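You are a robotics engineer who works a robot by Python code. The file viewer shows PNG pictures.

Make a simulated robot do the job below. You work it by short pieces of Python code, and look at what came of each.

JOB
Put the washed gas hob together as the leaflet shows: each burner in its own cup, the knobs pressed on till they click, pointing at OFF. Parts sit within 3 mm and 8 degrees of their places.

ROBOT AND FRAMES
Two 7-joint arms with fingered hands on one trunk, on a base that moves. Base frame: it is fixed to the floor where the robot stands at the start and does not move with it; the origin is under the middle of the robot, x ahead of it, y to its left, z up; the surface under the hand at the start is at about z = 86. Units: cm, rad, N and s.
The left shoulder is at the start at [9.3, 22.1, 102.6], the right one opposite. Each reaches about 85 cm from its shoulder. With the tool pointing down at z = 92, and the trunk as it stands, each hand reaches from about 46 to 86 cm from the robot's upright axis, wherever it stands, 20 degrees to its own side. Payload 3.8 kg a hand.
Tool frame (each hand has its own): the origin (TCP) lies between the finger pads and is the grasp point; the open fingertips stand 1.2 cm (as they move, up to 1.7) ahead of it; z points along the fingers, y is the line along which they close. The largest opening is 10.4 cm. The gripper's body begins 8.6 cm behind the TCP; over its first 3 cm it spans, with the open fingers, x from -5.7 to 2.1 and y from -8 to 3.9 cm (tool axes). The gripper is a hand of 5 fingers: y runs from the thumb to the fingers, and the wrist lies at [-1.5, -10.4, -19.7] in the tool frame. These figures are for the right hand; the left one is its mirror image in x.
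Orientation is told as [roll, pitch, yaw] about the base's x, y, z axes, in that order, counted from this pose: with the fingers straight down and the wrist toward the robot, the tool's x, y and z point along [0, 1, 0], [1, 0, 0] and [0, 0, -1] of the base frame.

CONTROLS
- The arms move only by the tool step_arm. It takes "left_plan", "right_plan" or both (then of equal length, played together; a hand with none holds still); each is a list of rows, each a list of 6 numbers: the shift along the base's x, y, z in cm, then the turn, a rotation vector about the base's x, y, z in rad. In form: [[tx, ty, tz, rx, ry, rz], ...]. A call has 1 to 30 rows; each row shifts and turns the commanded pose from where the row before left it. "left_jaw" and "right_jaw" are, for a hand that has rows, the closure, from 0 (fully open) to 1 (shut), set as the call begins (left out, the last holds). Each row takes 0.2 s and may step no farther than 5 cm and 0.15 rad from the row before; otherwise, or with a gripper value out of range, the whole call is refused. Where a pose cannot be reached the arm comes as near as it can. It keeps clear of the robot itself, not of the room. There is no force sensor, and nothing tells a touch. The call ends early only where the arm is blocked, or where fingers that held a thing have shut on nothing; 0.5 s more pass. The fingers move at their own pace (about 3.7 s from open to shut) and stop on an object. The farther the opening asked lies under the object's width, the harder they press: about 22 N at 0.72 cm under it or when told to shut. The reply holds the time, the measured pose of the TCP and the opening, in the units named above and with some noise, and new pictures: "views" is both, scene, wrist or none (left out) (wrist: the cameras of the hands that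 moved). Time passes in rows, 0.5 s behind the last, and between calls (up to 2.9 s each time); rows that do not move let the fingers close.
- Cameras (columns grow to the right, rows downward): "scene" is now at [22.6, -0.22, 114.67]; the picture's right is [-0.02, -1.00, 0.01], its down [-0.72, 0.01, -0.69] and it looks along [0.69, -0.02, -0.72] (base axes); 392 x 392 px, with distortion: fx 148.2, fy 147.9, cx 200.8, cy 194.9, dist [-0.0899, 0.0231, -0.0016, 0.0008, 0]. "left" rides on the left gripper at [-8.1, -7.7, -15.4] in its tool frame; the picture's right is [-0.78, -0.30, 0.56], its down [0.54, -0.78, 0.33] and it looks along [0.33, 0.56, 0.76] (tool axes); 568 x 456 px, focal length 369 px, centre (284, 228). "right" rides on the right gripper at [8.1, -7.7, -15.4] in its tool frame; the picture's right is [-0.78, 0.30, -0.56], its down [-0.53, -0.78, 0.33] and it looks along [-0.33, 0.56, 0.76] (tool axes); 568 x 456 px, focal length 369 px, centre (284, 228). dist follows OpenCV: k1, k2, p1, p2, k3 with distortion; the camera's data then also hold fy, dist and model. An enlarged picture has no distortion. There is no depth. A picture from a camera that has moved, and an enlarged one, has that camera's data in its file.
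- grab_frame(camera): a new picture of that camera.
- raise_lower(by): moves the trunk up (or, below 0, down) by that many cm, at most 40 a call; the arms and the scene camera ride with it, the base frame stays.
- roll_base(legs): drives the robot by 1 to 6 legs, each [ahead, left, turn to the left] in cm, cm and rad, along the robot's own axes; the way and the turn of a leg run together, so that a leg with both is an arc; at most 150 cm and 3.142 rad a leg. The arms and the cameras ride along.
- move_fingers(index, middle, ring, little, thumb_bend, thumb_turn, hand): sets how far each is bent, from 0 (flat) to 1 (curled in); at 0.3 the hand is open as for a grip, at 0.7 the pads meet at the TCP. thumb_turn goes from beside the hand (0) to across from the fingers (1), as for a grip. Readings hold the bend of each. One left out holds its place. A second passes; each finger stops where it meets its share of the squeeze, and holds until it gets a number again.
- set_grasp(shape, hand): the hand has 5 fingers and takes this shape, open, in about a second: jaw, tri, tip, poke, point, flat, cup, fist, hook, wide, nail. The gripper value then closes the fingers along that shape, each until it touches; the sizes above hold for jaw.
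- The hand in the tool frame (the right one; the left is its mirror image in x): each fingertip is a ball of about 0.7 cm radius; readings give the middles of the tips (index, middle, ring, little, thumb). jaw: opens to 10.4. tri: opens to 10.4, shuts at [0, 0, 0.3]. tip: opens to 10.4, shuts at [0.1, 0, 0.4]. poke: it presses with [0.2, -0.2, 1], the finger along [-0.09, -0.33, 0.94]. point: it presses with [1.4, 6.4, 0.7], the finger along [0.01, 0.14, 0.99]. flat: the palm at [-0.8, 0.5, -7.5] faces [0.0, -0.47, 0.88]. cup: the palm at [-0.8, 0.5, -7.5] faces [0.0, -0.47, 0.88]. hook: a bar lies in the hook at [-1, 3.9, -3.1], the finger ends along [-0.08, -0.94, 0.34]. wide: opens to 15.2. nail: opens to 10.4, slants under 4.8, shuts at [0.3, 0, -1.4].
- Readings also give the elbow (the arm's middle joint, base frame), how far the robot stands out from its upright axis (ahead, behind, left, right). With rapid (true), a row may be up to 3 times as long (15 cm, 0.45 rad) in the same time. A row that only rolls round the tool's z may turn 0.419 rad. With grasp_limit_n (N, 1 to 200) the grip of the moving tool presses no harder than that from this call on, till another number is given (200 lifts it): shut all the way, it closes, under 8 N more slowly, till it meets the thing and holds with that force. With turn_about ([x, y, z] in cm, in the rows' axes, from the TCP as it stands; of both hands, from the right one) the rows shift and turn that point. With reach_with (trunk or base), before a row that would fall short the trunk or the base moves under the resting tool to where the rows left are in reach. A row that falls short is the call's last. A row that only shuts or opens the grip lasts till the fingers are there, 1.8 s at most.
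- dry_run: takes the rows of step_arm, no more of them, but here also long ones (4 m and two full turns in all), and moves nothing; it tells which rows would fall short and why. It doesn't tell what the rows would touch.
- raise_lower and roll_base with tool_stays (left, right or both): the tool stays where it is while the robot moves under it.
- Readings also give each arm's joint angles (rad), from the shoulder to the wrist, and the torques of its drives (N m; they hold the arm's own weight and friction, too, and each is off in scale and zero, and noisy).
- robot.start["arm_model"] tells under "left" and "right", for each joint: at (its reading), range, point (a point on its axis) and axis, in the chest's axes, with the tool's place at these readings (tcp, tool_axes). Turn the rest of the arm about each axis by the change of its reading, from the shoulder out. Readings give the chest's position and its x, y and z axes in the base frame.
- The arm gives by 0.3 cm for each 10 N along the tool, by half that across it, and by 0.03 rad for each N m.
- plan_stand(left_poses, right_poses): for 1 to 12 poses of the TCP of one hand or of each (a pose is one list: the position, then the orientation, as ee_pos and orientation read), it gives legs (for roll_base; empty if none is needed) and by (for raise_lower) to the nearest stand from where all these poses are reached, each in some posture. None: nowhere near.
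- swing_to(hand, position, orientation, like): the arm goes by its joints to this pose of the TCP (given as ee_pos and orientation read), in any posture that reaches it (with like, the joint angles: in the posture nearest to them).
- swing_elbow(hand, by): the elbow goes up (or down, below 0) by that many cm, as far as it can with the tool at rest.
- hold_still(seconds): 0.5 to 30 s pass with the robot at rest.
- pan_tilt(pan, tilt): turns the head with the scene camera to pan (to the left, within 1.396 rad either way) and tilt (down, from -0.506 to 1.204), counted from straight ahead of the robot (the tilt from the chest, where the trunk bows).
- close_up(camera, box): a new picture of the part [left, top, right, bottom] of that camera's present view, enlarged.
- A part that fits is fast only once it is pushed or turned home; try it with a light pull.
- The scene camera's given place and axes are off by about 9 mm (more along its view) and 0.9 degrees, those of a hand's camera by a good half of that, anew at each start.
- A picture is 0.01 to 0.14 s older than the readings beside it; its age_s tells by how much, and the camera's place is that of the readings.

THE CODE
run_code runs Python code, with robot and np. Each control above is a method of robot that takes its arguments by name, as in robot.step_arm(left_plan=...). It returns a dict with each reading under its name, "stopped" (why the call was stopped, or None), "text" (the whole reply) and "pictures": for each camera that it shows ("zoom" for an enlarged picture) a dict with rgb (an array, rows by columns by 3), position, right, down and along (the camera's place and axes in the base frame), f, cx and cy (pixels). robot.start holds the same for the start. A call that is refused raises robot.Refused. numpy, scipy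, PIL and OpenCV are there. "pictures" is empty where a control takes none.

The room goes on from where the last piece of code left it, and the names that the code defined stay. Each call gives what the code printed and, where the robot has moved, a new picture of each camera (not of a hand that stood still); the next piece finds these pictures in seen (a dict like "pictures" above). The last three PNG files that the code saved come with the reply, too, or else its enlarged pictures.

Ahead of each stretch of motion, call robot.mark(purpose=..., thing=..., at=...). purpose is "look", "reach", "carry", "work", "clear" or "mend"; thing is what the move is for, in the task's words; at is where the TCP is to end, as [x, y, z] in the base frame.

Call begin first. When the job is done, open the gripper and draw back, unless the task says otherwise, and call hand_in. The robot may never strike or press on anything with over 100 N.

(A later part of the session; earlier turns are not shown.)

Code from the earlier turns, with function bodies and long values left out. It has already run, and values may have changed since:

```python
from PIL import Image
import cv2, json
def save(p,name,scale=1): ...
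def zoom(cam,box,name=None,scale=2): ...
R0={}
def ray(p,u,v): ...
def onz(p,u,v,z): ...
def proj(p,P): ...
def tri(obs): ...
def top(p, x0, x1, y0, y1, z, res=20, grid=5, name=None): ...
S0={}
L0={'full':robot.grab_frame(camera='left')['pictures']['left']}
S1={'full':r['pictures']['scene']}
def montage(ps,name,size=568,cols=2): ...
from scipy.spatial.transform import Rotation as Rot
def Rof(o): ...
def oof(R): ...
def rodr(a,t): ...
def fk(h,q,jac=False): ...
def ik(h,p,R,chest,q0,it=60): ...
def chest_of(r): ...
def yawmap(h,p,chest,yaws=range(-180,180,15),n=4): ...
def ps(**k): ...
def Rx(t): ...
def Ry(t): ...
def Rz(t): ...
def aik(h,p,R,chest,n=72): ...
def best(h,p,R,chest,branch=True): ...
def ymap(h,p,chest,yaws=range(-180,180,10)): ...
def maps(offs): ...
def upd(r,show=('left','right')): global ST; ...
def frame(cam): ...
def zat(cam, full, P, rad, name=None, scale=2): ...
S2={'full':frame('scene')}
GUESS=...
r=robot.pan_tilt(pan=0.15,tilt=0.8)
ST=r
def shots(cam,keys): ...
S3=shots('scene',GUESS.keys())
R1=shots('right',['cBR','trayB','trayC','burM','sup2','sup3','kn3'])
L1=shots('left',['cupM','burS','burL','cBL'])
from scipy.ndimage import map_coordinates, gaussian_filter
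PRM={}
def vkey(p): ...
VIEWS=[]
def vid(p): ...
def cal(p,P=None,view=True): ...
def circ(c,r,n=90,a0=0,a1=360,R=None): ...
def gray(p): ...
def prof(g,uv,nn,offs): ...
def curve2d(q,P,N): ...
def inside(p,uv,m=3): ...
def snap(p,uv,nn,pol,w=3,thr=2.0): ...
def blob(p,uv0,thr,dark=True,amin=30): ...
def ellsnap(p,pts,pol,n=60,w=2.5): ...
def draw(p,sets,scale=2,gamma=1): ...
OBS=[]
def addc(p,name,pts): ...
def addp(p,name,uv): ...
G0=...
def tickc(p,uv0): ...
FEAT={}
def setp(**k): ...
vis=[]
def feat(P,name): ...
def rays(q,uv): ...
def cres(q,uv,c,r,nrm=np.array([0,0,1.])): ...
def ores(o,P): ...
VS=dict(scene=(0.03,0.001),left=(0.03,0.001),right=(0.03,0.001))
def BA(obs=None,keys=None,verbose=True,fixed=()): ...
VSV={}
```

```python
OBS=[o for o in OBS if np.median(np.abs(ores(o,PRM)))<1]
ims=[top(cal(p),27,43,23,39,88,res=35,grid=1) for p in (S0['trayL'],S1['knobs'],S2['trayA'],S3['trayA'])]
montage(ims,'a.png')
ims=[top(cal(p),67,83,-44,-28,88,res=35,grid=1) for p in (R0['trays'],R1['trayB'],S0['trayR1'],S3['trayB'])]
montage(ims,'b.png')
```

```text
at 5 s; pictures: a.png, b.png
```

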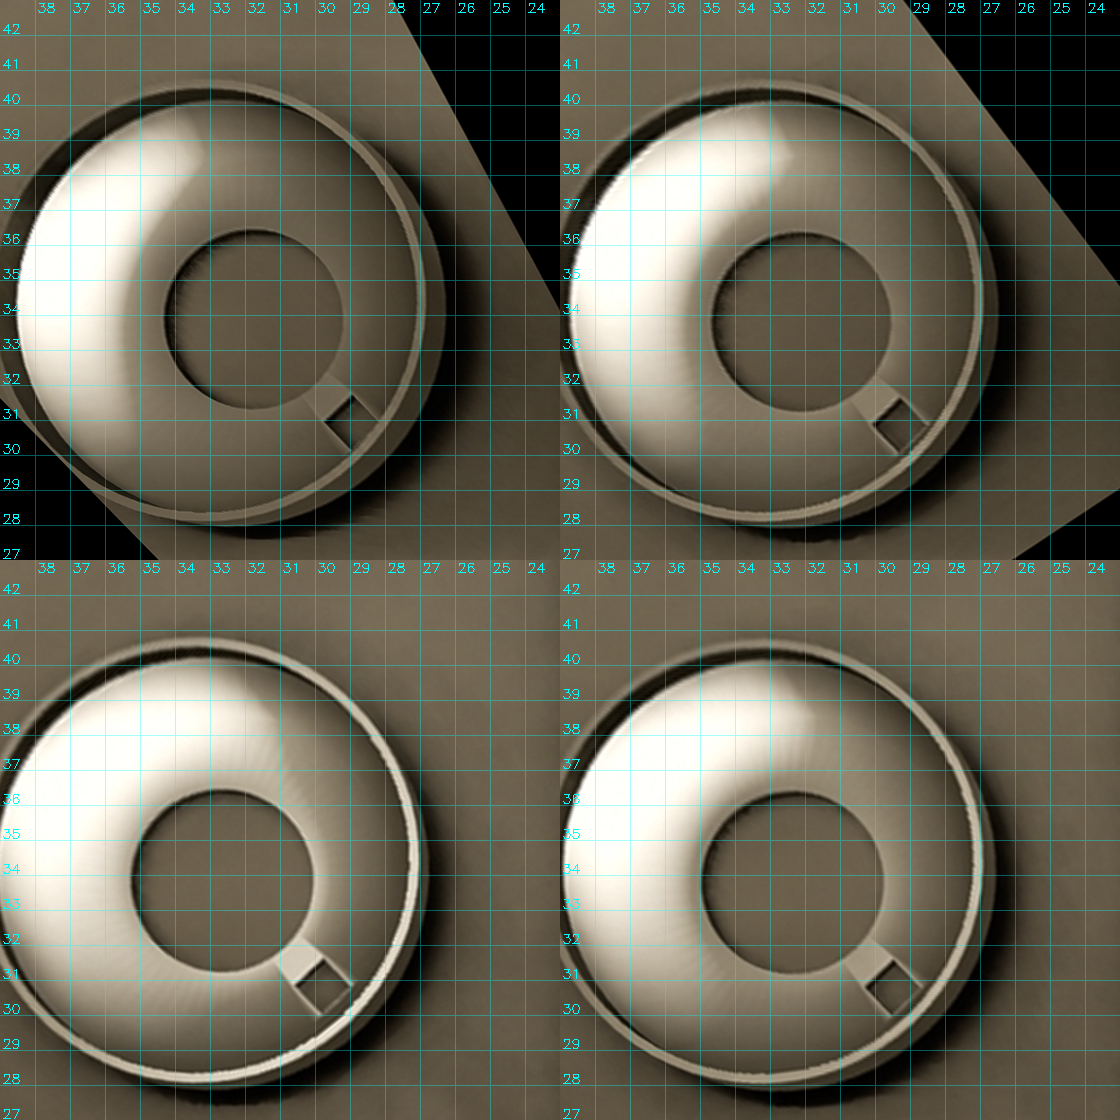

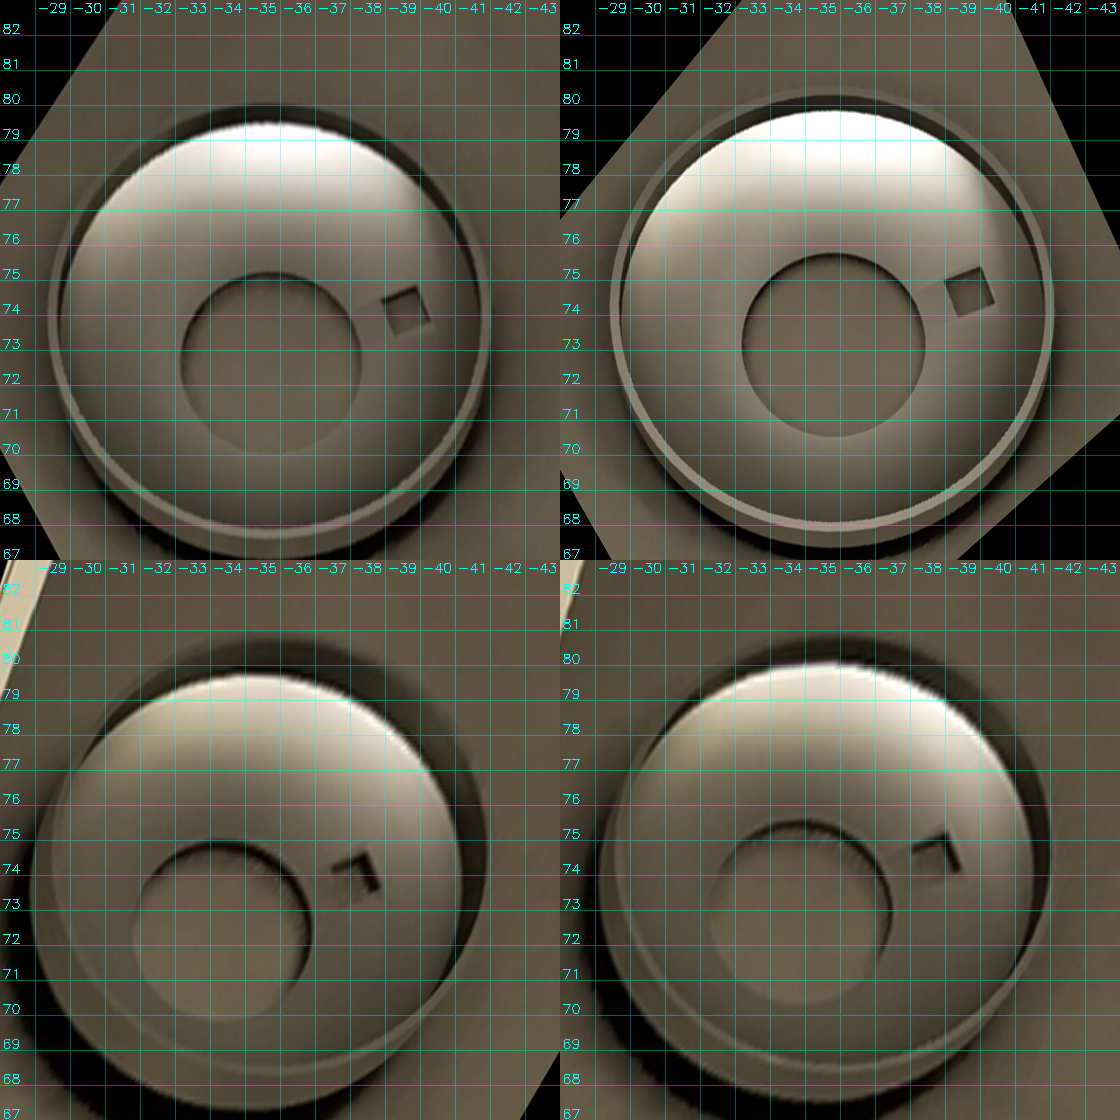

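```python
def findc(p,c,r,pol,search=0.6,n=72,w=1.5,arc=None,thr=2.0,R=None,dr=(0,)):
    q=cal(p); g=gray(p); c=np.array(c,float)
    a0,a1=0,360
    if arc is not None:
        az=np.degrees(np.arctan2(*(q['position']-c)[[1,0]])); a0,a1=az+arc[0],az+arc[1]
    bestv=None
    for d_ in dr:
        P,N=circ(c,r+d_,n,a0,a1,R); uv,nn=curve2d(q,P,N); ok=inside(p,uv); uv,nn=uv[ok],nn[ok]
        if len(uv)<5: return np.zeros((0,2))
        S=int(np.ceil(search*q['f']/((c-q['position'])@q['along']))); sh=np.array([(a,b) for a in range(-S,S+1) for b in range(-S,S+1)],float)
        Q=uv[None]+sh[:,None]-0.5; f=lambda X: map_coordinates(g,[X[...,1],X[...,0]],order=1,mode='nearest')
        d=f(Q+nn*.8)-f(Q-nn*.8); d=np.abs(d) if pol==0 else d*pol; sc=np.tanh(d/12).sum(1); i=sc.argmax()
        if bestv is None or sc[i]>bestv[0]: bestv=(sc[i],uv+sh[i],nn)
    return snap(p,bestv[1],bestv[2],pol,w,thr)
def auto(p,name,pol,add=True,**k):
    c,r=feat(PRM,name); e=findc(p,c,r,pol,**k)
    if add and len(e)>8:
        OBS[:]=[o for o in OBS if not(o['p'] is p and o['name']==name)]; addc(p,name,e)
    return e
setp(trayA=[34.4,33.2],trayB=[74.2,-35.7],trayC=[77,-55.3],zrim=88,rrim=6.05,zhole=86.7,rhole=2.7)
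for t in 'ABC':
    FEAT['tray%s_rim'%t]=('tray'+t,'zrim','rrim'); FEAT['tray%s_hole'%t]=('tray'+t,'zhole','rhole')
TL=[(S0['trayL'],'A'),(S1['knobs'],'A'),(S2['trayA'],'A'),(S3['trayA'],'A'),(R0['trays'],'B'),(R1['trayB'],'B'),(S3['trayB'],'B'),(S0['trayR1'],'B'),(R0['trays'],'C'),(R1['trayC'],'C'),(S3['trayC'],'C'),(S0['trayR2'],'C')]
for s in(0.7,0.15):
    vis=[]
    for p,t in TL:
        e=auto(p,'tray%s_rim'%t,1,search=s); e2=auto(p,'tray%s_hole'%t,1,search=s); vis.append(draw(p,[e,e2],1)[:392,:480])
    for p in (L0['cup'],L1['cupM']): pass
    BA(verbose=(s<0.2))
montage(vis,'a.png',cols=4)
```

```text
scene_t [0.03, 0.65, -1.46] +- [0.062, 0.14, 0.105]
scene_r [-0.0039, -0.0036, 0.0145] +- [0.001, 0.002, 0.002]
left_t [-0.07, 0.21, 0.05] +- [0.239, 0.244, 0.191]
left_r [-0.0052, 0.0006, 0.0049] +- [0.004, 0.004, 0.002]
right_t [0.06, -0.16, 0.32] +- [0.16, 0.149, 0.123]
right_r [-0.0038, -0.0098, -0.0028] +- [0.002, 0.002, 0.002]
zhob [87.32] +- [0.192]
zcup [89.08] +- [0.179]
zbur [88.71] +- [0.195]
rL [2.03] +- [0.006]
rM [1.23] +- [0.004]
rR [1.63] +- [0.007]
cupL [44.81, 12.58] +- [0.103, 0.104]
cupM [52.23, -4.24] +- [0.112, 0.116]
cupR [45.66, -21.4] +- [0.113, 0.115]
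tick1 [34.54, 2.82] +- [0.094, 0.083]
tick2 [34.73, -4.67] +- [0.095, 0.085]
tick3 [34.93, -12.16] +- [0.1, 0.092]
burS [71.57, 22.84] +- [0.169, 0.17]
burM [48.87, -57.81] +- [0.169, 0.167]
burL [55.05, 30.87] +- [0.141, 0.148]
hS [0.59] +- [0.004]
hM [0.98] +- [0.006]
hL [1.39] +- [0.007]
v0 [-0.0026, 0.0002, 0.0089, -0.0001, 0.0002, 0.0001] +- 
v1 [0.0027, -0.0048, -0.0051, 0.0001, -0.0001, 0.0001] +- 
v2 [-0.0011, 0.0011, 0.0025, 0.0002, 0.0001, -0.0004] +- 
v3 [0.0011, 0.0058, -0.0084, -0.0002, -0.0002, 0.0003] +- 
v4 [0.0124, 0.0022, 0.0046, -0.0002, 0.0005, 0.0007] +- 
v5 [-0.0117, -0.0039, -0.0031, 0.0002, -0.0007, -0.0007] +- 
v6 [-0.0007, 0.0021, 0.0002, -0.0001, 0.0, 0.0001] +- 
trayA [34.51, 33.67] +- [0.112, 0.106]
trayB [75.0, -36.09] +- [0.162, 0.177]
trayC [77.48, -55.59] +- [0.192, 0.199]
zrim [87.46] +- [0.18]
rrim [6.14] +- [0.012]
zhole [86.27] +- [0.181]
rhole [2.71] +- [0.006]
median res 0.08 worst [('trayB_hole', 3, 0.15), ('cupL_in', 2, 0.14), ('cupL_in', 3, 0.13), ('tick3', 3, 0.13), ('trayB_rim', 5, 0.13), ('trayC_rim', 3, 0.13), ('trayC_hole', 3, 0.13), ('trayA_rim', 2, 0.12)]
at 5 s; pictures: a.png
```

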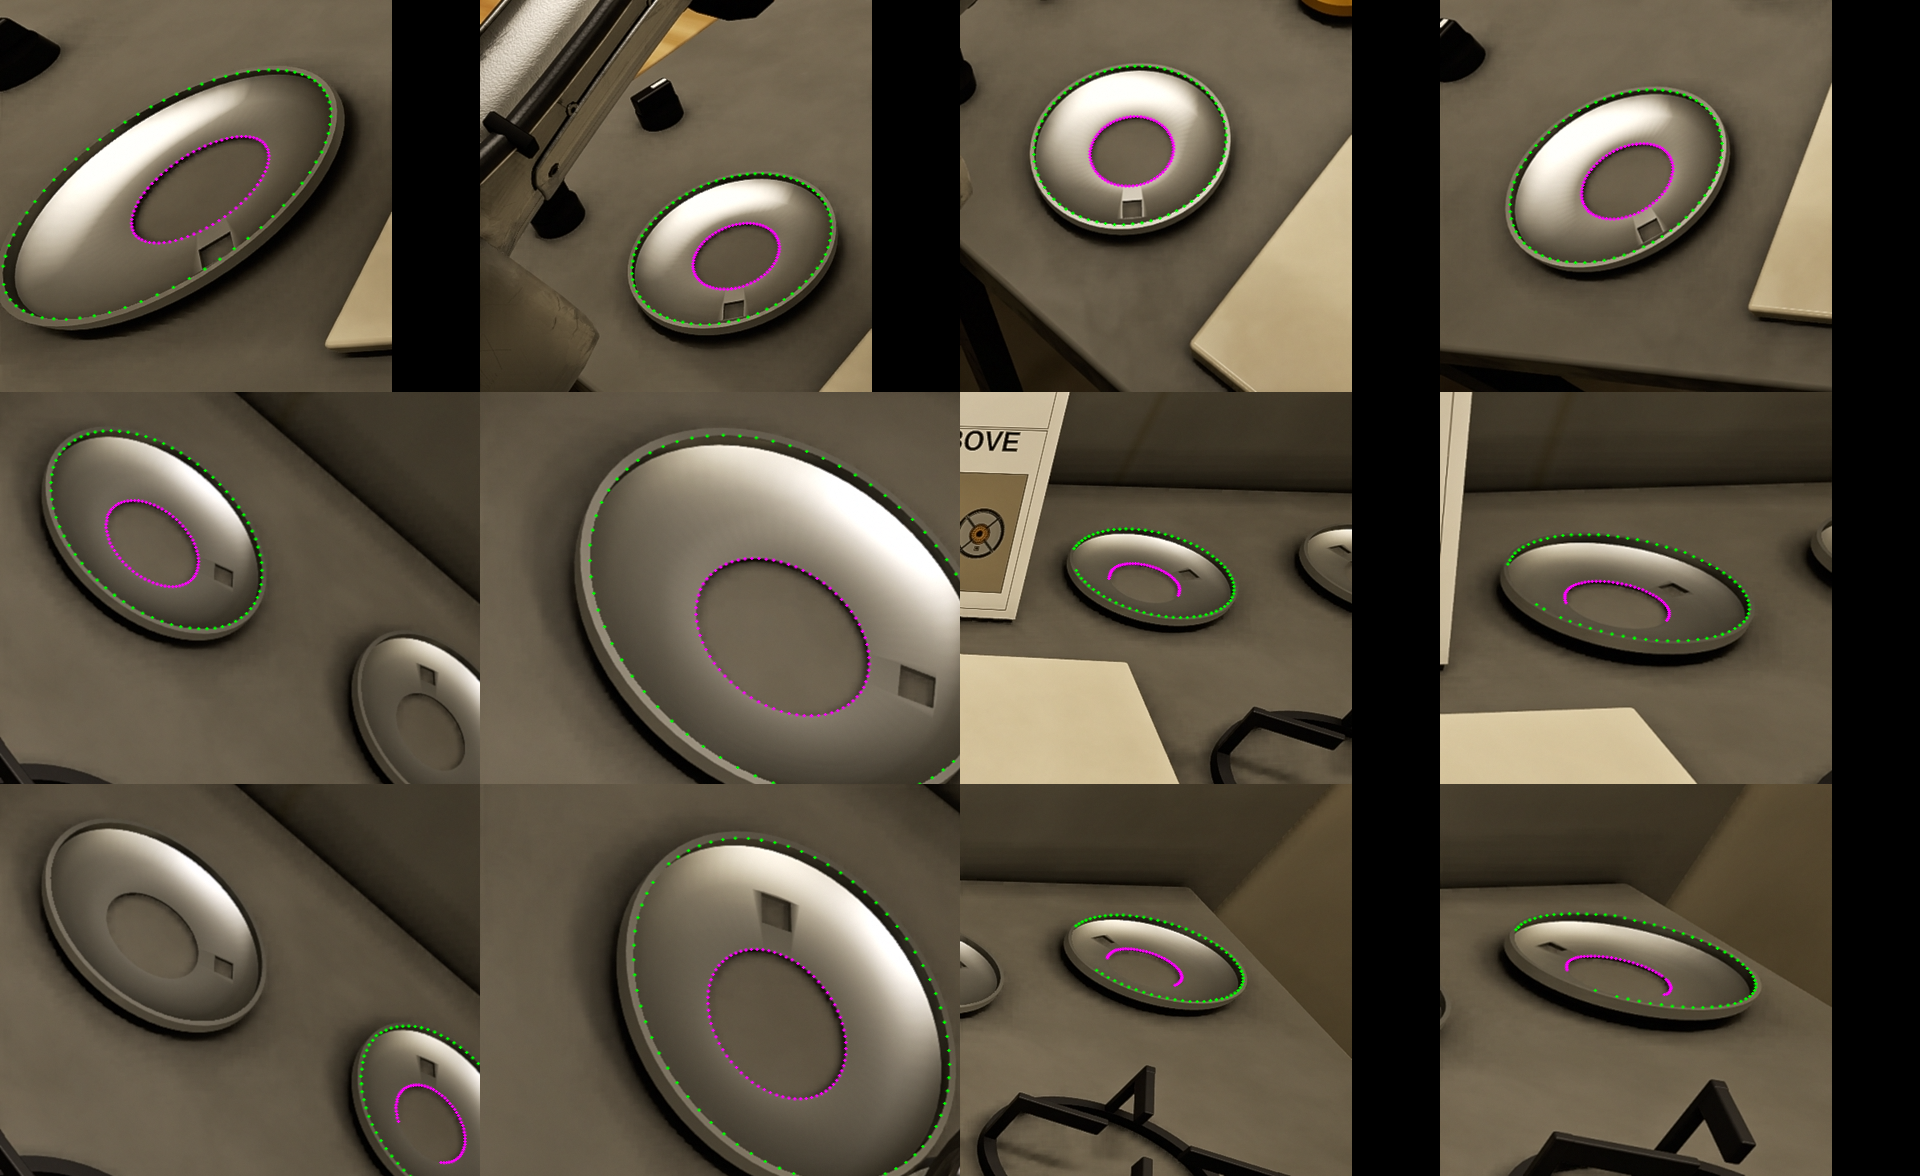

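```python
def topc(p,c,half,z,res,grid=1,gamma=1):
    im=top(cal(p),c[0]-half,c[0]+half,c[1]-half,c[1]+half,z,res=res,grid=grid)
    return ((im/255.)**gamma*255).astype(np.uint8)
ims=[topc(p,PRM['tray'+t],5,86.4,50) for p,t in[(S2['trayA'],'A'),(R1['trayB'],'B'),(R1['trayC'],'C')]]
ims+=[topc(p,PRM[t],5,87.32,50) for p,t in[(S0['cupL'],'cupL'),(S0['cupM'],'cupM'),(S0['cupR'],'cupR')]]
montage(ims,'a.png',cols=3)
print('pin tip',tri([(cal(S0['cupL']),163,225),(cal(S1['cupL']),530-392,624-392),(cal(S2['cupL']),160,976-784),(cal(S3['cupL']),1757-1568,1003-784)]))
```

```text
pin tip (array([40.59680432, 12.50667158, 89.57983623]), [0.03, 0.05, 0.07, 0.05])
at 5 s; pictures: a.png
```

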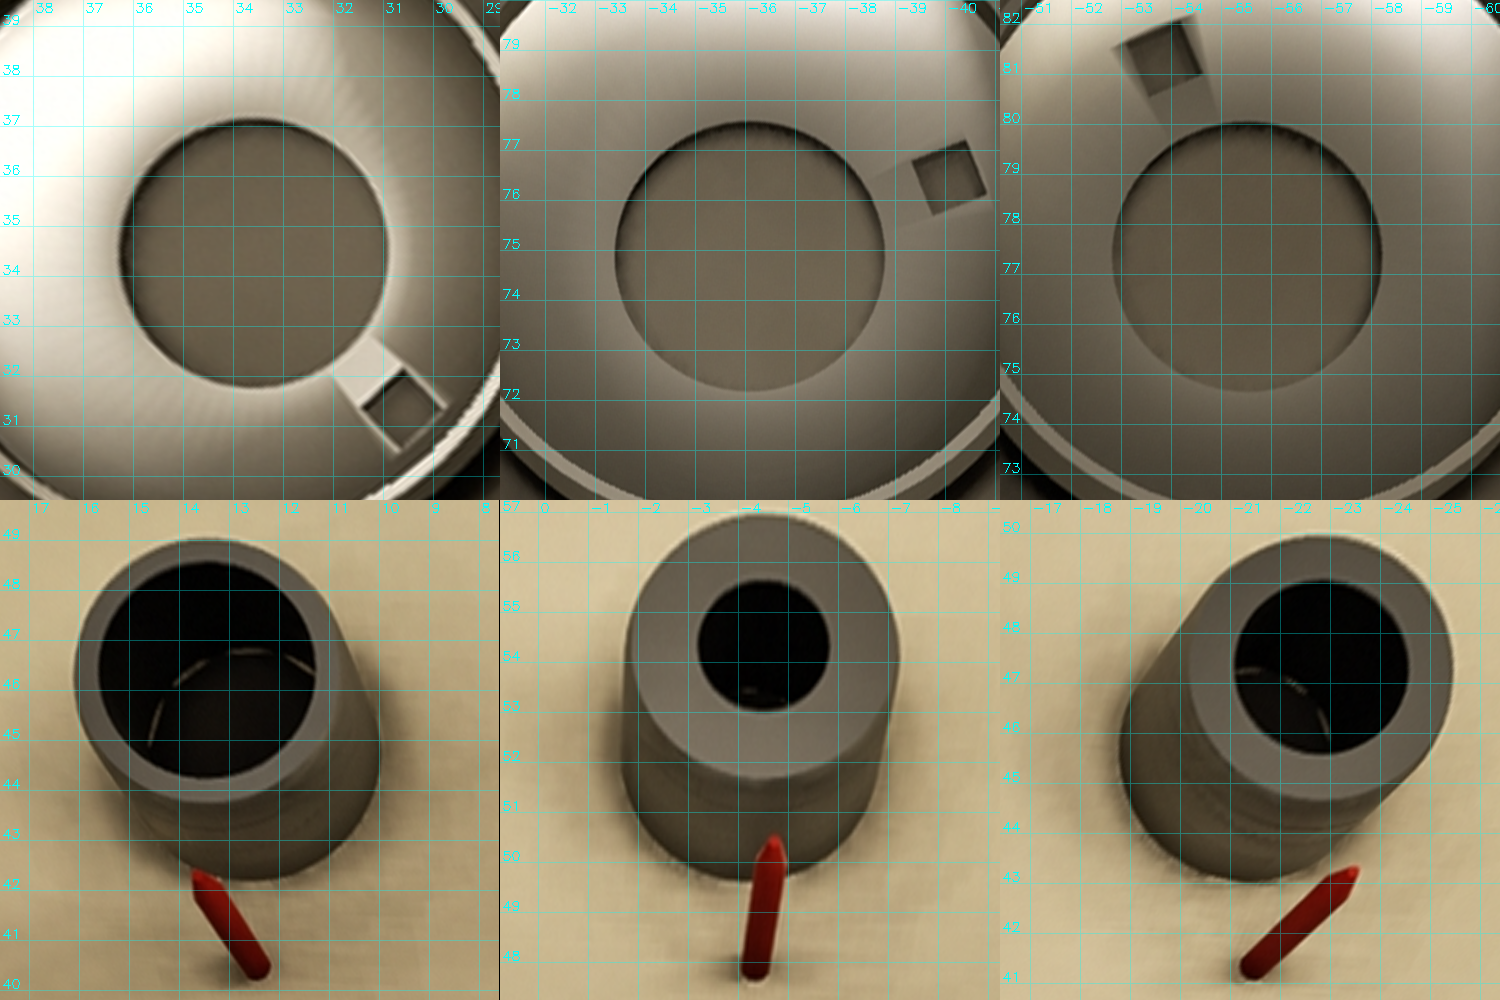

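```python
C0=chest_of(ST)
maps([[0,0,0],[10,-20,0],[10,0,0]])
def pose(h): return np.array(ST[h+'_ee_pos'],float),Rof(ST[h+'_orientation'])
def Yaw(d,roll=0,pitch=0): return Rof([np.radians(roll),np.radians(pitch),np.radians(d)])
def rows(h,wps,step=4.0,rstep=0.12,ease=True,start=None,smooth=True):
    # wps: list of (pos, R); a rounded path through them
    p,R=start or pose(h); Ps=[p];Rs=[R]
    for q,Q in wps:
        q=np.array(q,float); Q=Rs[-1] if Q is None else Q; rv=Rot.from_matrix(Q@Rs[-1].T).as_rotvec(); p0,R0_=Ps[-1],Rs[-1]
        n=max(1,int(np.ceil(20*max(np.linalg.norm(q-p0)/step,np.linalg.norm(rv)/rstep))))
        for i in range(1,n+1): Ps.append(p0+(q-p0)*i/n); Rs.append(Rot.from_rotvec(rv*i/n).as_matrix()@R0_)
    Ps=np.array(Ps); M=len(Ps)-1
    if smooth and len(wps)>1 and M>30:
        k=min(14,M//3); pad=np.r_[2*Ps[0]-Ps[k:0:-1],Ps,2*Ps[-1]-Ps[-2:-k-2:-1]]; ker=np.ones(2*k+1)/(2*k+1); Ps=np.c_[[np.convolve(pad[:,j],ker,'valid') for j in range(3)]].T
    L=M/20; n=max(1,int(np.ceil(L+(1 if ease and L>1.5 else 0)))); v=np.ones(n)
    if ease and L>1.5: v[0]=v[-1]=.5
    idx=np.round(np.r_[0,np.cumsum(v)]/v.sum()*M).astype(int)
    return [[float(x) for x in np.r_[Ps[b]-Ps[a],Rot.from_matrix(Rs[b]@Rs[a].T).as_rotvec()]] for a,b in zip(idx[:-1],idx[1:])]
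def dry(h,rw):
    r=robot.dry_run(**{h+'_plan':rw}); print(len(rw),'rows:',r['text'].split('\n'+h+' fingertips')[0])
def drywp(h,wps):
    p,R=pose(h); rw=[]
    for q,Q in wps:
        Q=R if Q is None else Q; q=np.array(q,float); rw.append([float(x) for x in np.r_[q-p,Rot.from_matrix(Q@R.T).as_rotvec()]]); p,R=q,Q
    dry(h,rw)
for y in(-45,-60,-75,-90):
    print(y); drywp('left',[([34.5,33.7,97],Yaw(y)),([34.5,33.7,87],None),([34.5,33.7,93],None),([44.8,12.6,93],Yaw(y-42.3)),([44.8,12.6,88.3],None)])
```

```text
[0, 0, 0]                                 [10, -20, 0]                              [10, 0, 0]                                
l trA   333445565|544322100|0.....001|210..0122   334444332|233344544|322111001|112212222   222333332|21100....|.........|...011212
l cupL  344456678|765443332|223344432|110001123   223334556|554332110|0....0001|210..0122   455665543|321100...|..0011210|0.0123344
l cupM  ....34567|788888777|765443221|10.......   344556676|654332211|111223332|100.01233   344567888|765544444|455443321|100011223
l burS  .........|......678|998876...|.........   .........|....68999|999998765|544......   .........|578999999|998766544|433......
l sup1  .........|.......67|8999876..|.........   .........|.......47|899999877|6........   .........|.46799999|999876654|4332.....
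l kn1   333222334|566787766|544444444|322222122   43.......|...355566|777777665|555555565   233343223|344555543|321111111|210000111
l kn2   122333233|344454332|110000000|111000011   655433321|112333445|676554444|445554555   123334443|222333211|0........|...000011
l sp1   556665443|221100000|011222110|011234444   222111100|.........|.........|...001111   443322100|.........|...000001|234445544
l sp2   556676654|332221122|233332100|.01223334   22211100.|.........|.........|001112222   665443221|00.....00|112100.01|122233445
r trB   .........|.........|.........|.........   .........|.45566789|99999986.|.........   .........|556778999|999975...|.........
r trC   .........|.........|.........|.........   .........|..6788999|9976.....|.........   .........|.........|.........|.........
r cupR  2210..012|333443333|333445677|876554333   444332100|111234322|111112233|455676655   3332210..|0121000..|..0011233|455665444
r cupM  .....0122|334445566|666677899|98765432.   .........|....01123|344556666|65543320.   433221000|122344433|322233445|677776544
r burM  ...444444|567899999|999876...|.........   2100.0122|222111111|223345667|665443332   444333334|445556667|777777654|322111223
r sup3  110000111|111000001|123345555|544322222   22211100.|.........|.........|001112222   1000.....|.........|.01123333|323333222
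r kn3   443333333|445555667|777776654|332111223   2110...00|0........|.00112334|444432221   433222222|333333345|565554433|221233444
r sp3   444332210|000100...|......011|233445555   544332211|110..0122|110000000|112334556   222222211|00.......|.........|..0011122
-45
5 rows: every row is in reach
-60
5 rows: every row is in reach
-75
5 rows: every row is in reach
-90
5 rows: every row is in reach
at 5 s; pictures: scene
```

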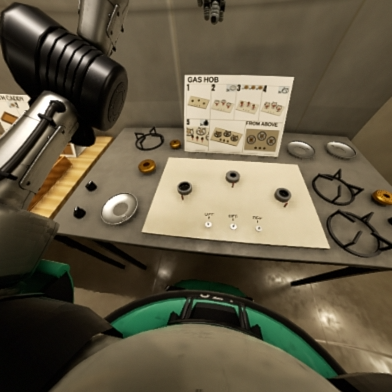

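```python
ims=[topc(S3['kn2'],[31,44],6,86.1,40,gamma=.6),topc(S3['kn1'],[42,48],6,86.1,40,gamma=.6)]
montage(ims,'a.png')
def go(h,wps,jaw=None,step=4.0,rstep=0.12,ease=True,show=True,start=None,**k):
    rw=rows(h,wps,step,rstep,ease,start)
    if jaw is not None: k[h+'_jaw']=float(jaw)
    for i in range(0,len(rw),30):
        r=robot.step_arm(**{h+'_plan':rw[i:i+30]},**k)
        if r['stopped']: break
    return upd(r,(h,))
robot.mark(purpose='reach',thing='drip tray',at=[34.5,33.7,87.0])
r=upd(robot.set_grasp(shape='wide',hand='left'),('left',)); print(r['left_fingertips'],r['left_bend'])
r=go('left',[([38,31,108],Yaw(-70)),([34.5,33.7,96],Yaw(-85))],jaw=0.04)
print(r['left_fingertips'],r['left_bend'],r['chest position'])
L2=shots('left',['trayA','kn1','kn2','burL','cupL'])
montage(list(L2.values())[1:],'b.png',cols=3)
```

```text
t=5.8 stopped=None
 left pos [59.8, 4.35, 128.07] ori [0.005, -0.001, 0.001] gap 14.99 q [1.847, -0.009, -0.578, 1.011, 0.536, -1.957, 0.524] elbow [33.05, 20.15, 122.96]
[[-0.57, 8.1, -1.34], [1.1, 7.87, -0.95], [2.8, 8.1, -1.49], [4.52, 7.49, -3.35], [-0.07, -8.27, -1.45]] [0.15, 0.18, 0.15, 0.04, 0.0, 1.0]
t=9.4 stopped=None
 left pos [34.64, 33.44, 95.87] ori [-0.001, 0.003, -1.482] gap 14.69 q [-0.003, 1.037, 0.428, 2.035, 1.798, -1.761, -1.056] elbow [5.45, 47.87, 102.25]
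 left joints allow a turn about the tool's z of: [2.269, -1.222]
[[-0.51, 8.0, -1.26], [1.12, 8.05, -1.11], [2.8, 8.05, -1.41], [4.47, 7.65, -3.57], [-0.03, -8.0, -1.27]] [0.16, 0.18, 0.15, 0.01, 0.0, 1.0] [0.63, -0.02, 116.79]
at 9 s; pictures: scene, left, a.png, b.png
```

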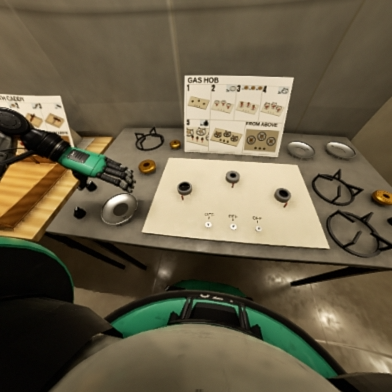

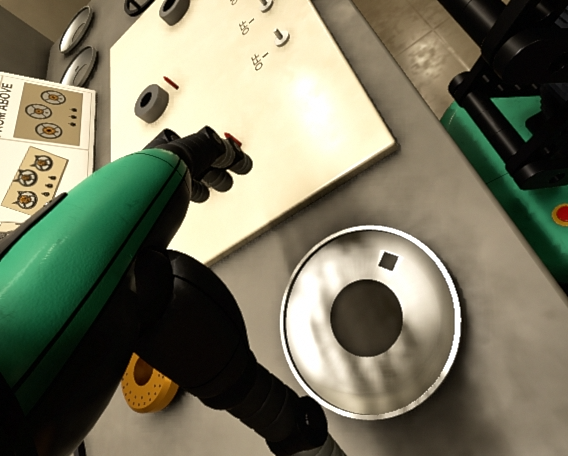

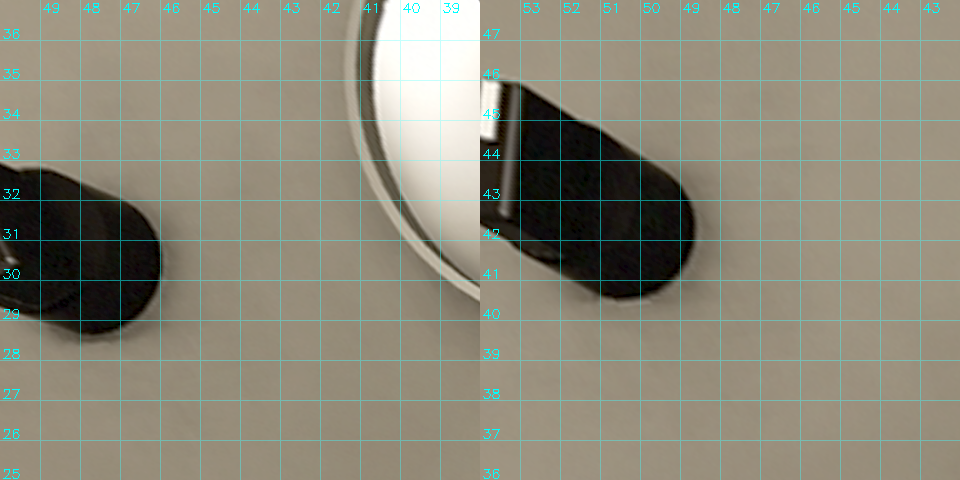

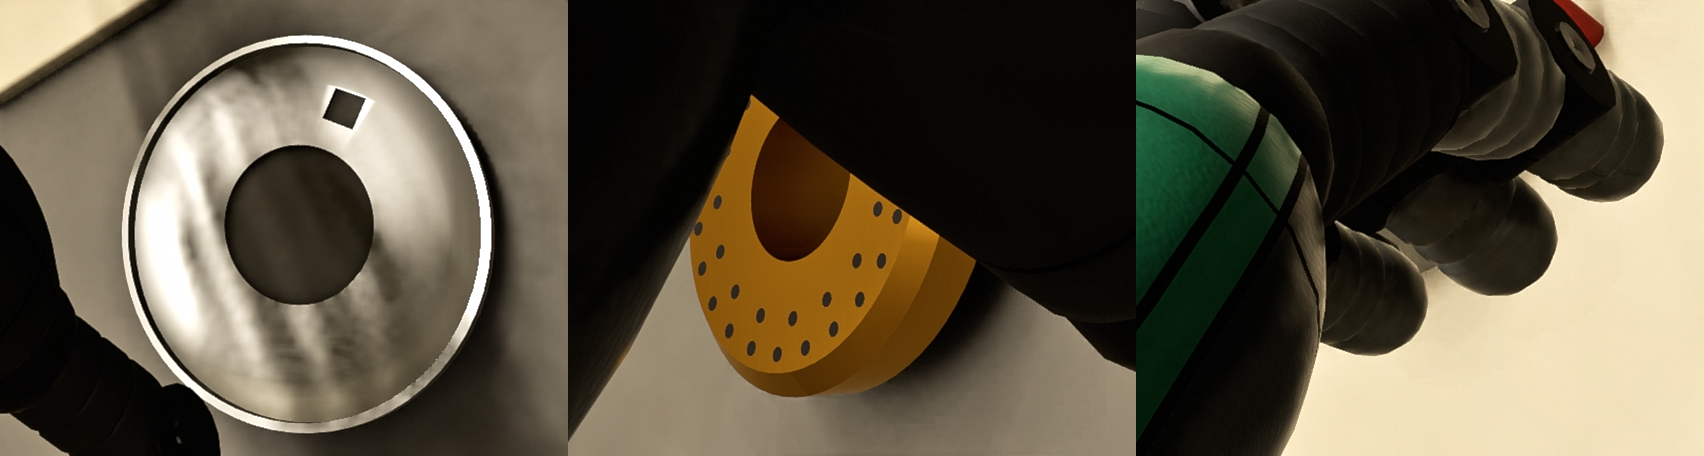

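```python
for c in 'LMR': GUESS['cup'+c]=(np.r_[PRM['cup'+c]-[.7,0],88.5],4.2)
for i in '123': GUESS['sp'+i]=(np.r_[PRM['tick'+i]-[1.5,0],87.5],3)
GUESS['kn1']=([42.3,50.5,87.5],3);GUESS['kn2']=([30.4,47.8,87.5],3)
L2.update(shots('left',['cupM','cupR','sp1','sp2','trayB','trayC']))
def autotick(p,i):
    uv0=proj(cal(p),feat(PRM,'tick%d'%i)[0])[0]; c=tickc(p,uv0)
    OBS[:]=[o for o in OBS if not(o['p'] is p and o['name']=='tick%d'%i)]; addp(p,'tick%d'%i,c); return c
for s in(0.6,0.15):
    vis=[]
    p=L2['trayA']; vis.append(draw(p,[auto(p,'trayA_rim',1,search=s),auto(p,'trayA_hole',1,search=s)],1))
    for k in('cupM','cupR'): p=L2[k]; vis.append(draw(p,[auto(p,k+'_in',1,search=s)],1))
    if s<.2:
        for i in(1,2): p=L2['sp%d'%i]; vis.append(draw(p,[autotick(p,i)],1))
        p=L2['burL']; vis.append(draw(p,[auto(p,'burL_h',1,search=s,thr=6)],1))
    BA(verbose=s<.2)
montage(vis,'a.png',cols=3)
```

```text
scene_t [0.04, 0.72, -1.43] +- [0.047, 0.124, 0.097]
scene_r [-0.0039, -0.0034, 0.0148] +- [0.001, 0.001, 0.001]
left_t [-0.36, 0.41, -0.07] +- [0.112, 0.083, 0.108]
left_r [-0.0014, 0.0055, 0.0037] +- [0.001, 0.001, 0.001]
right_t [0.01, -0.12, 0.36] +- [0.142, 0.132, 0.11]
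right_r [-0.0042, -0.0097, -0.0025] +- [0.002, 0.001, 0.001]
zhob [87.25] +- [0.159]
zcup [89.02] +- [0.159]
zbur [88.62] +- [0.16]
rL [2.03] +- [0.005]
rM [1.23] +- [0.003]
rR [1.63] +- [0.006]
cupL [44.78, 12.55] +- [0.053, 0.049]
cupM [52.19, -4.26] +- [0.064, 0.056]
cupR [45.62, -21.43] +- [0.076, 0.066]
tick1 [34.51, 2.8] +- [0.056, 0.046]
tick2 [34.7, -4.69] +- [0.061, 0.048]
tick3 [34.89, -12.18] +- [0.068, 0.053]
burS [71.6, 22.83] +- [0.062, 0.072]
burM [48.83, -57.83] +- [0.119, 0.114]
burL [55.07, 30.88] +- [0.059, 0.059]
hS [0.59] +- [0.004]
hM [0.98] +- [0.006]
hL [1.39] +- [0.004]
v0 [0.003, 0.0003, 0.009, -0.0001, 0.0002, 0.0001] +- 
v1 [-0.001, -0.0053, -0.0087, 0.0001, -0.0, 0.0001] +- 
v2 [-0.0061, 0.0009, -0.0028, 0.0, 0.0001, -0.0004] +- 
v3 [0.0043, 0.0066, 0.0004, -0.0001, -0.0003, 0.0003] +- 
v4 [0.0124, 0.0026, 0.0031, -0.0002, 0.0005, 0.0007] +- 
v5 [-0.0123, -0.0038, -0.0015, 0.0001, -0.0007, -0.0008] +- 
v6 [0.0023, 0.0025, 0.0099, 0.0001, -0.0001, -0.0004] +- 
trayA [34.48, 33.64] +- [0.052, 0.054]
trayB [74.93, -36.11] +- [0.103, 0.094]
trayC [77.4, -55.6] +- [0.123, 0.113]
zrim [87.41] +- [0.159]
rrim [6.14] +- [0.008]
zhole [86.21] +- [0.16]
rhole [2.71] +- [0.004]
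v7 [-0.0059, 0.0016, -0.0102, -0.0001, 0.0002, 0.0005] +- 
median res 0.08 worst [('cupR_in', 7, 0.18), ('cupL_in', 2, 0.16), ('trayB_hole', 3, 0.15), ('cupL_in', 3, 0.14), ('trayA_rim', 7, 0.14), ('tick2', 2, 0.13), ('trayC_hole', 4, 0.13), ('trayC_rim', 3, 0.13)]
at 9 s; pictures: a.png
```

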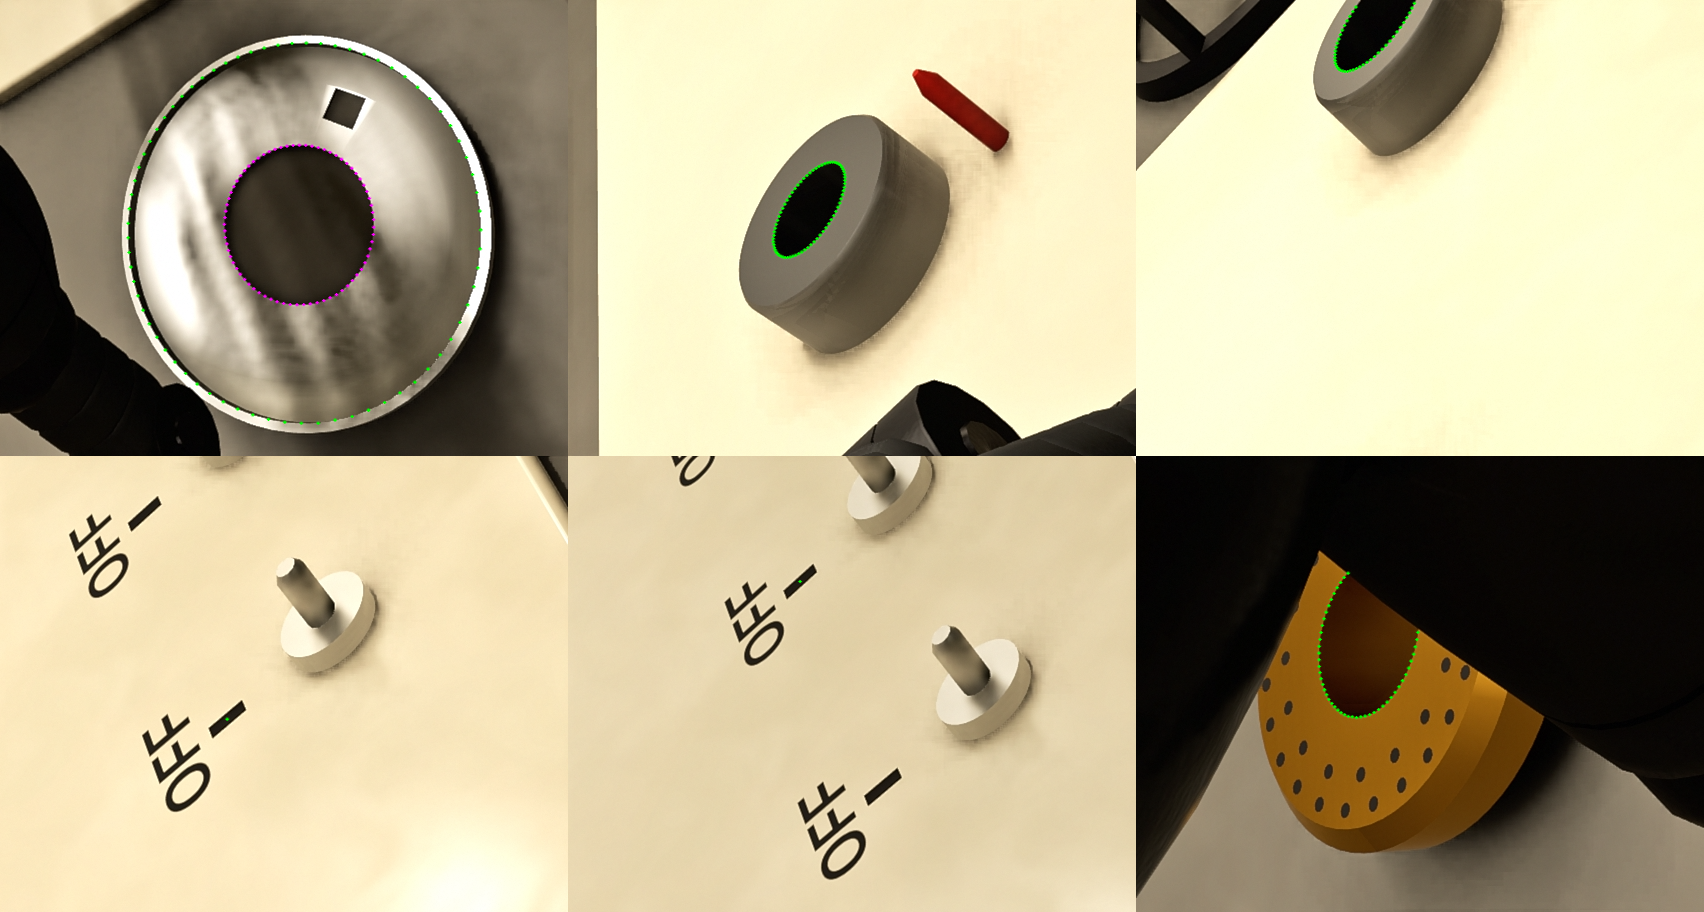

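```python
def tips(h,st=None):
    st=st or ST; return np.array(st[h+'_ee_pos'])+np.array(st[h+'_fingertips'])@Rof(st[h+'_orientation']).T
def ball(q,c,r,n=24):
    d=c-q['position']; d/=np.linalg.norm(d); a=np.cross(d,[0,0,1.]); a/=np.linalg.norm(a); b=np.cross(d,a); t=np.linspace(0,2*np.pi,n,endpoint=False)
    return proj(q,np.r_[c+r*(np.outer(np.cos(t),a)+np.outer(np.sin(t),b)),[c]])
T=tips('left'); print(np.round(T,2))
fs=frame('scene'); a=zat('scene',fs,T[1],3); b=zat('scene',fs,T[4],3); c=zat('left',L2['full'],T[1],3)
ims=[draw(p,[ball(cal(p),t,.7) for t in T],3,.6) for p in(a,b)]
montage([i[300:900,300:900] for i in ims],'a.png')
Image.fromarray(draw(c,[ball(cal(c),t,.7,60) for t in T],2,.6)).save('b.png')
```

```text
[[34.84 25.42 97.11]
 [36.47 25.52 96.95]
 [38.14 25.67 97.25]
 [39.78 26.21 99.41]
 [33.9  41.4  97.16]]
at 9 s; pictures: a.png, b.png
```

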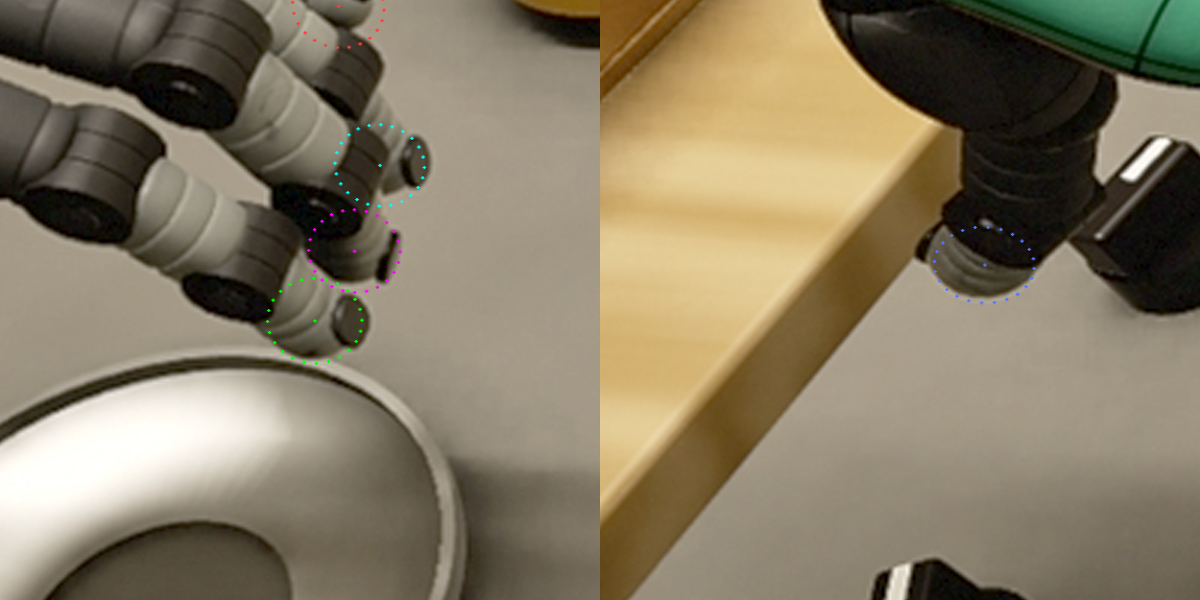

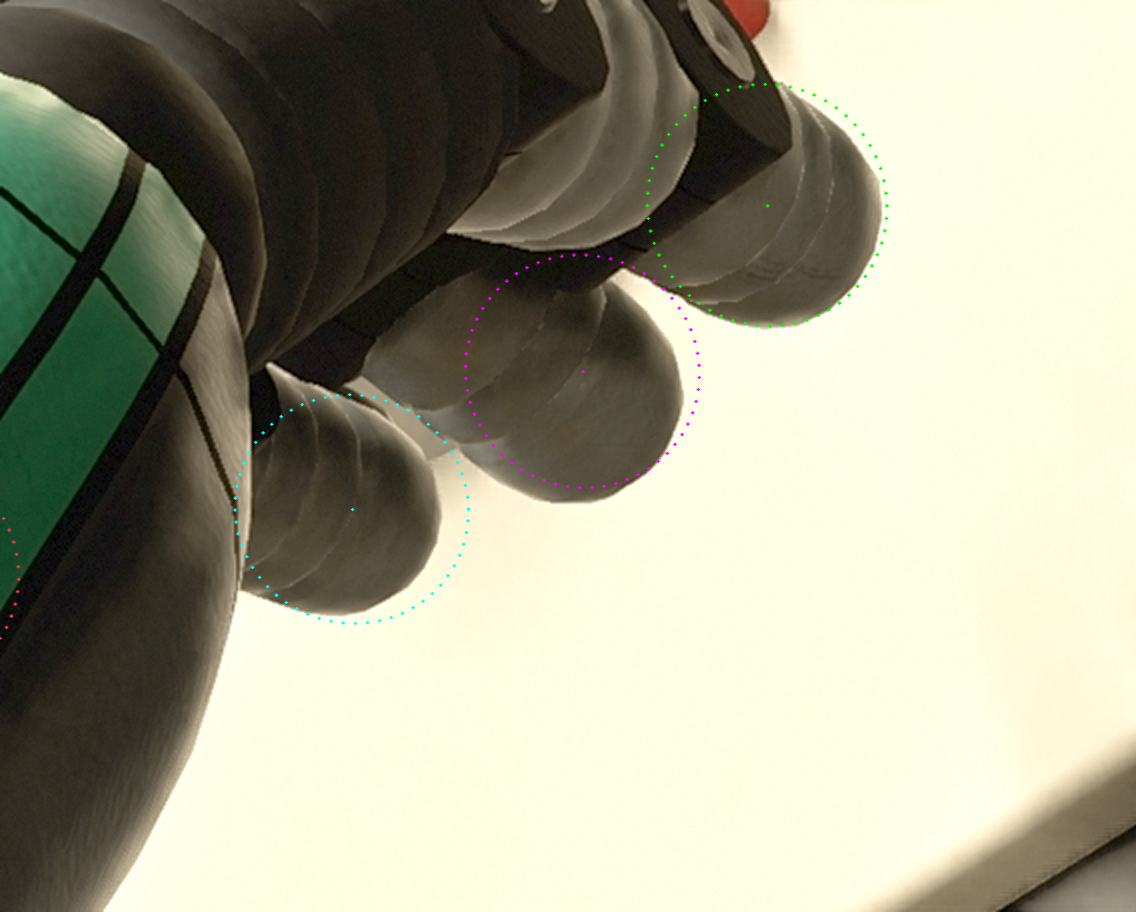

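```python
Rg=Yaw(-85); Pg=np.r_[PRM['trayA'],86.5]-0.45*Rg[:,0]
r=go('left',[(Pg,Rg)],step=2.5)
print(np.round(tips('left'),2))
def jaw(h,v,n=1,**k):
    r=robot.step_arm(**{h+'_plan':[[0]*6]*n,h+'_jaw':float(v)},**k); upd(r,(h,)); print(' tips',r[h+'_fingertips']); return r
r=jaw('left',0.25,grasp_limit_n=12)
print(np.round(tips('left'),2))
fs=frame('scene'); a=zat('scene',fs,np.r_[PRM['trayA'],87],9,'a.png',2)
```

```text
t=10.9 stopped=None
 left pos [33.81, 33.91, 86.45] ori [-0.003, 0.002, -1.48] gap 14.69 q [-0.164, 0.906, 0.386, 2.0, 1.62, -1.665, -1.243] elbow [2.18, 45.89, 99.15]
 left joints allow a turn about the tool's z of: [2.269, -1.396]
[[34.03 25.89 87.7 ]
 [35.66 25.99 87.54]
 [37.33 26.14 87.84]
 [38.97 26.69 89.99]
 [33.06 41.87 87.74]]
t=12.4 stopped=None
 left pos [33.9, 33.82, 86.92] ori [0.001, -0.006, -1.482] gap 11.45 q [-0.162, 0.904, 0.391, 2.0, 1.628, -1.667, -1.243] elbow [2.18, 45.89, 99.15]
 left joints allow a turn about the tool's z of: [2.269, -1.396]
 tips [[-0.63, 5.77, 0.32], [1.1, 6.42, 0.11], [2.72, 6.65, -0.46], [4.24, 5.98, -2.12], [-0.02, -5.73, 0.02]]
[[33.78 28.02 86.63]
 [35.57 27.52 86.85]
 [37.2  27.44 87.42]
 [38.65 28.25 89.08]
 [33.37 39.53 86.87]]
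at 12 s; pictures: scene, left, a.png
```

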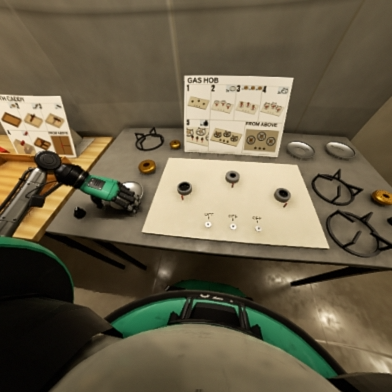

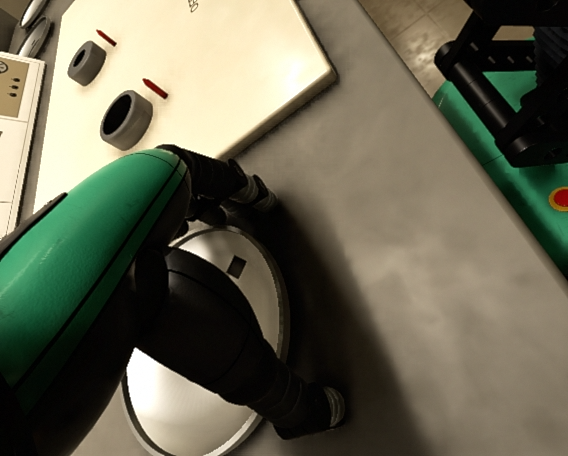

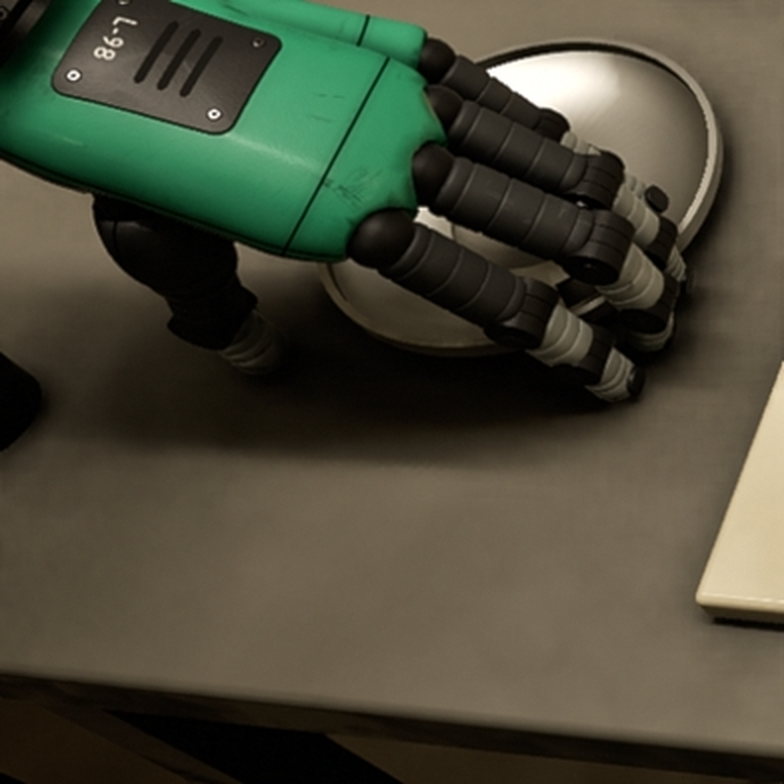

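```python
fl=frame('left'); fl['cam']='left'
b=zoom('left',[90,180,370,456]); b['cam']='left'
ims=[topc(a,[37,34],9,87.41,35,gamma=.6),topc(b,[37,34],9,87.41,35,gamma=.6)]
montage(ims,'a.png')
Image.fromarray(draw(b,[ball(cal(b),t,.7,30) for t in tips('left')],2,.5)).save('b.png')
c=zat('scene',fs,[36,30,87],5); Image.fromarray(draw(c,[ball(cal(c),t,.7,30) for t in tips('left')],3,.5)).save('c.png')
```

```text
at 12 s; pictures: a.png, b.png, c.png
```

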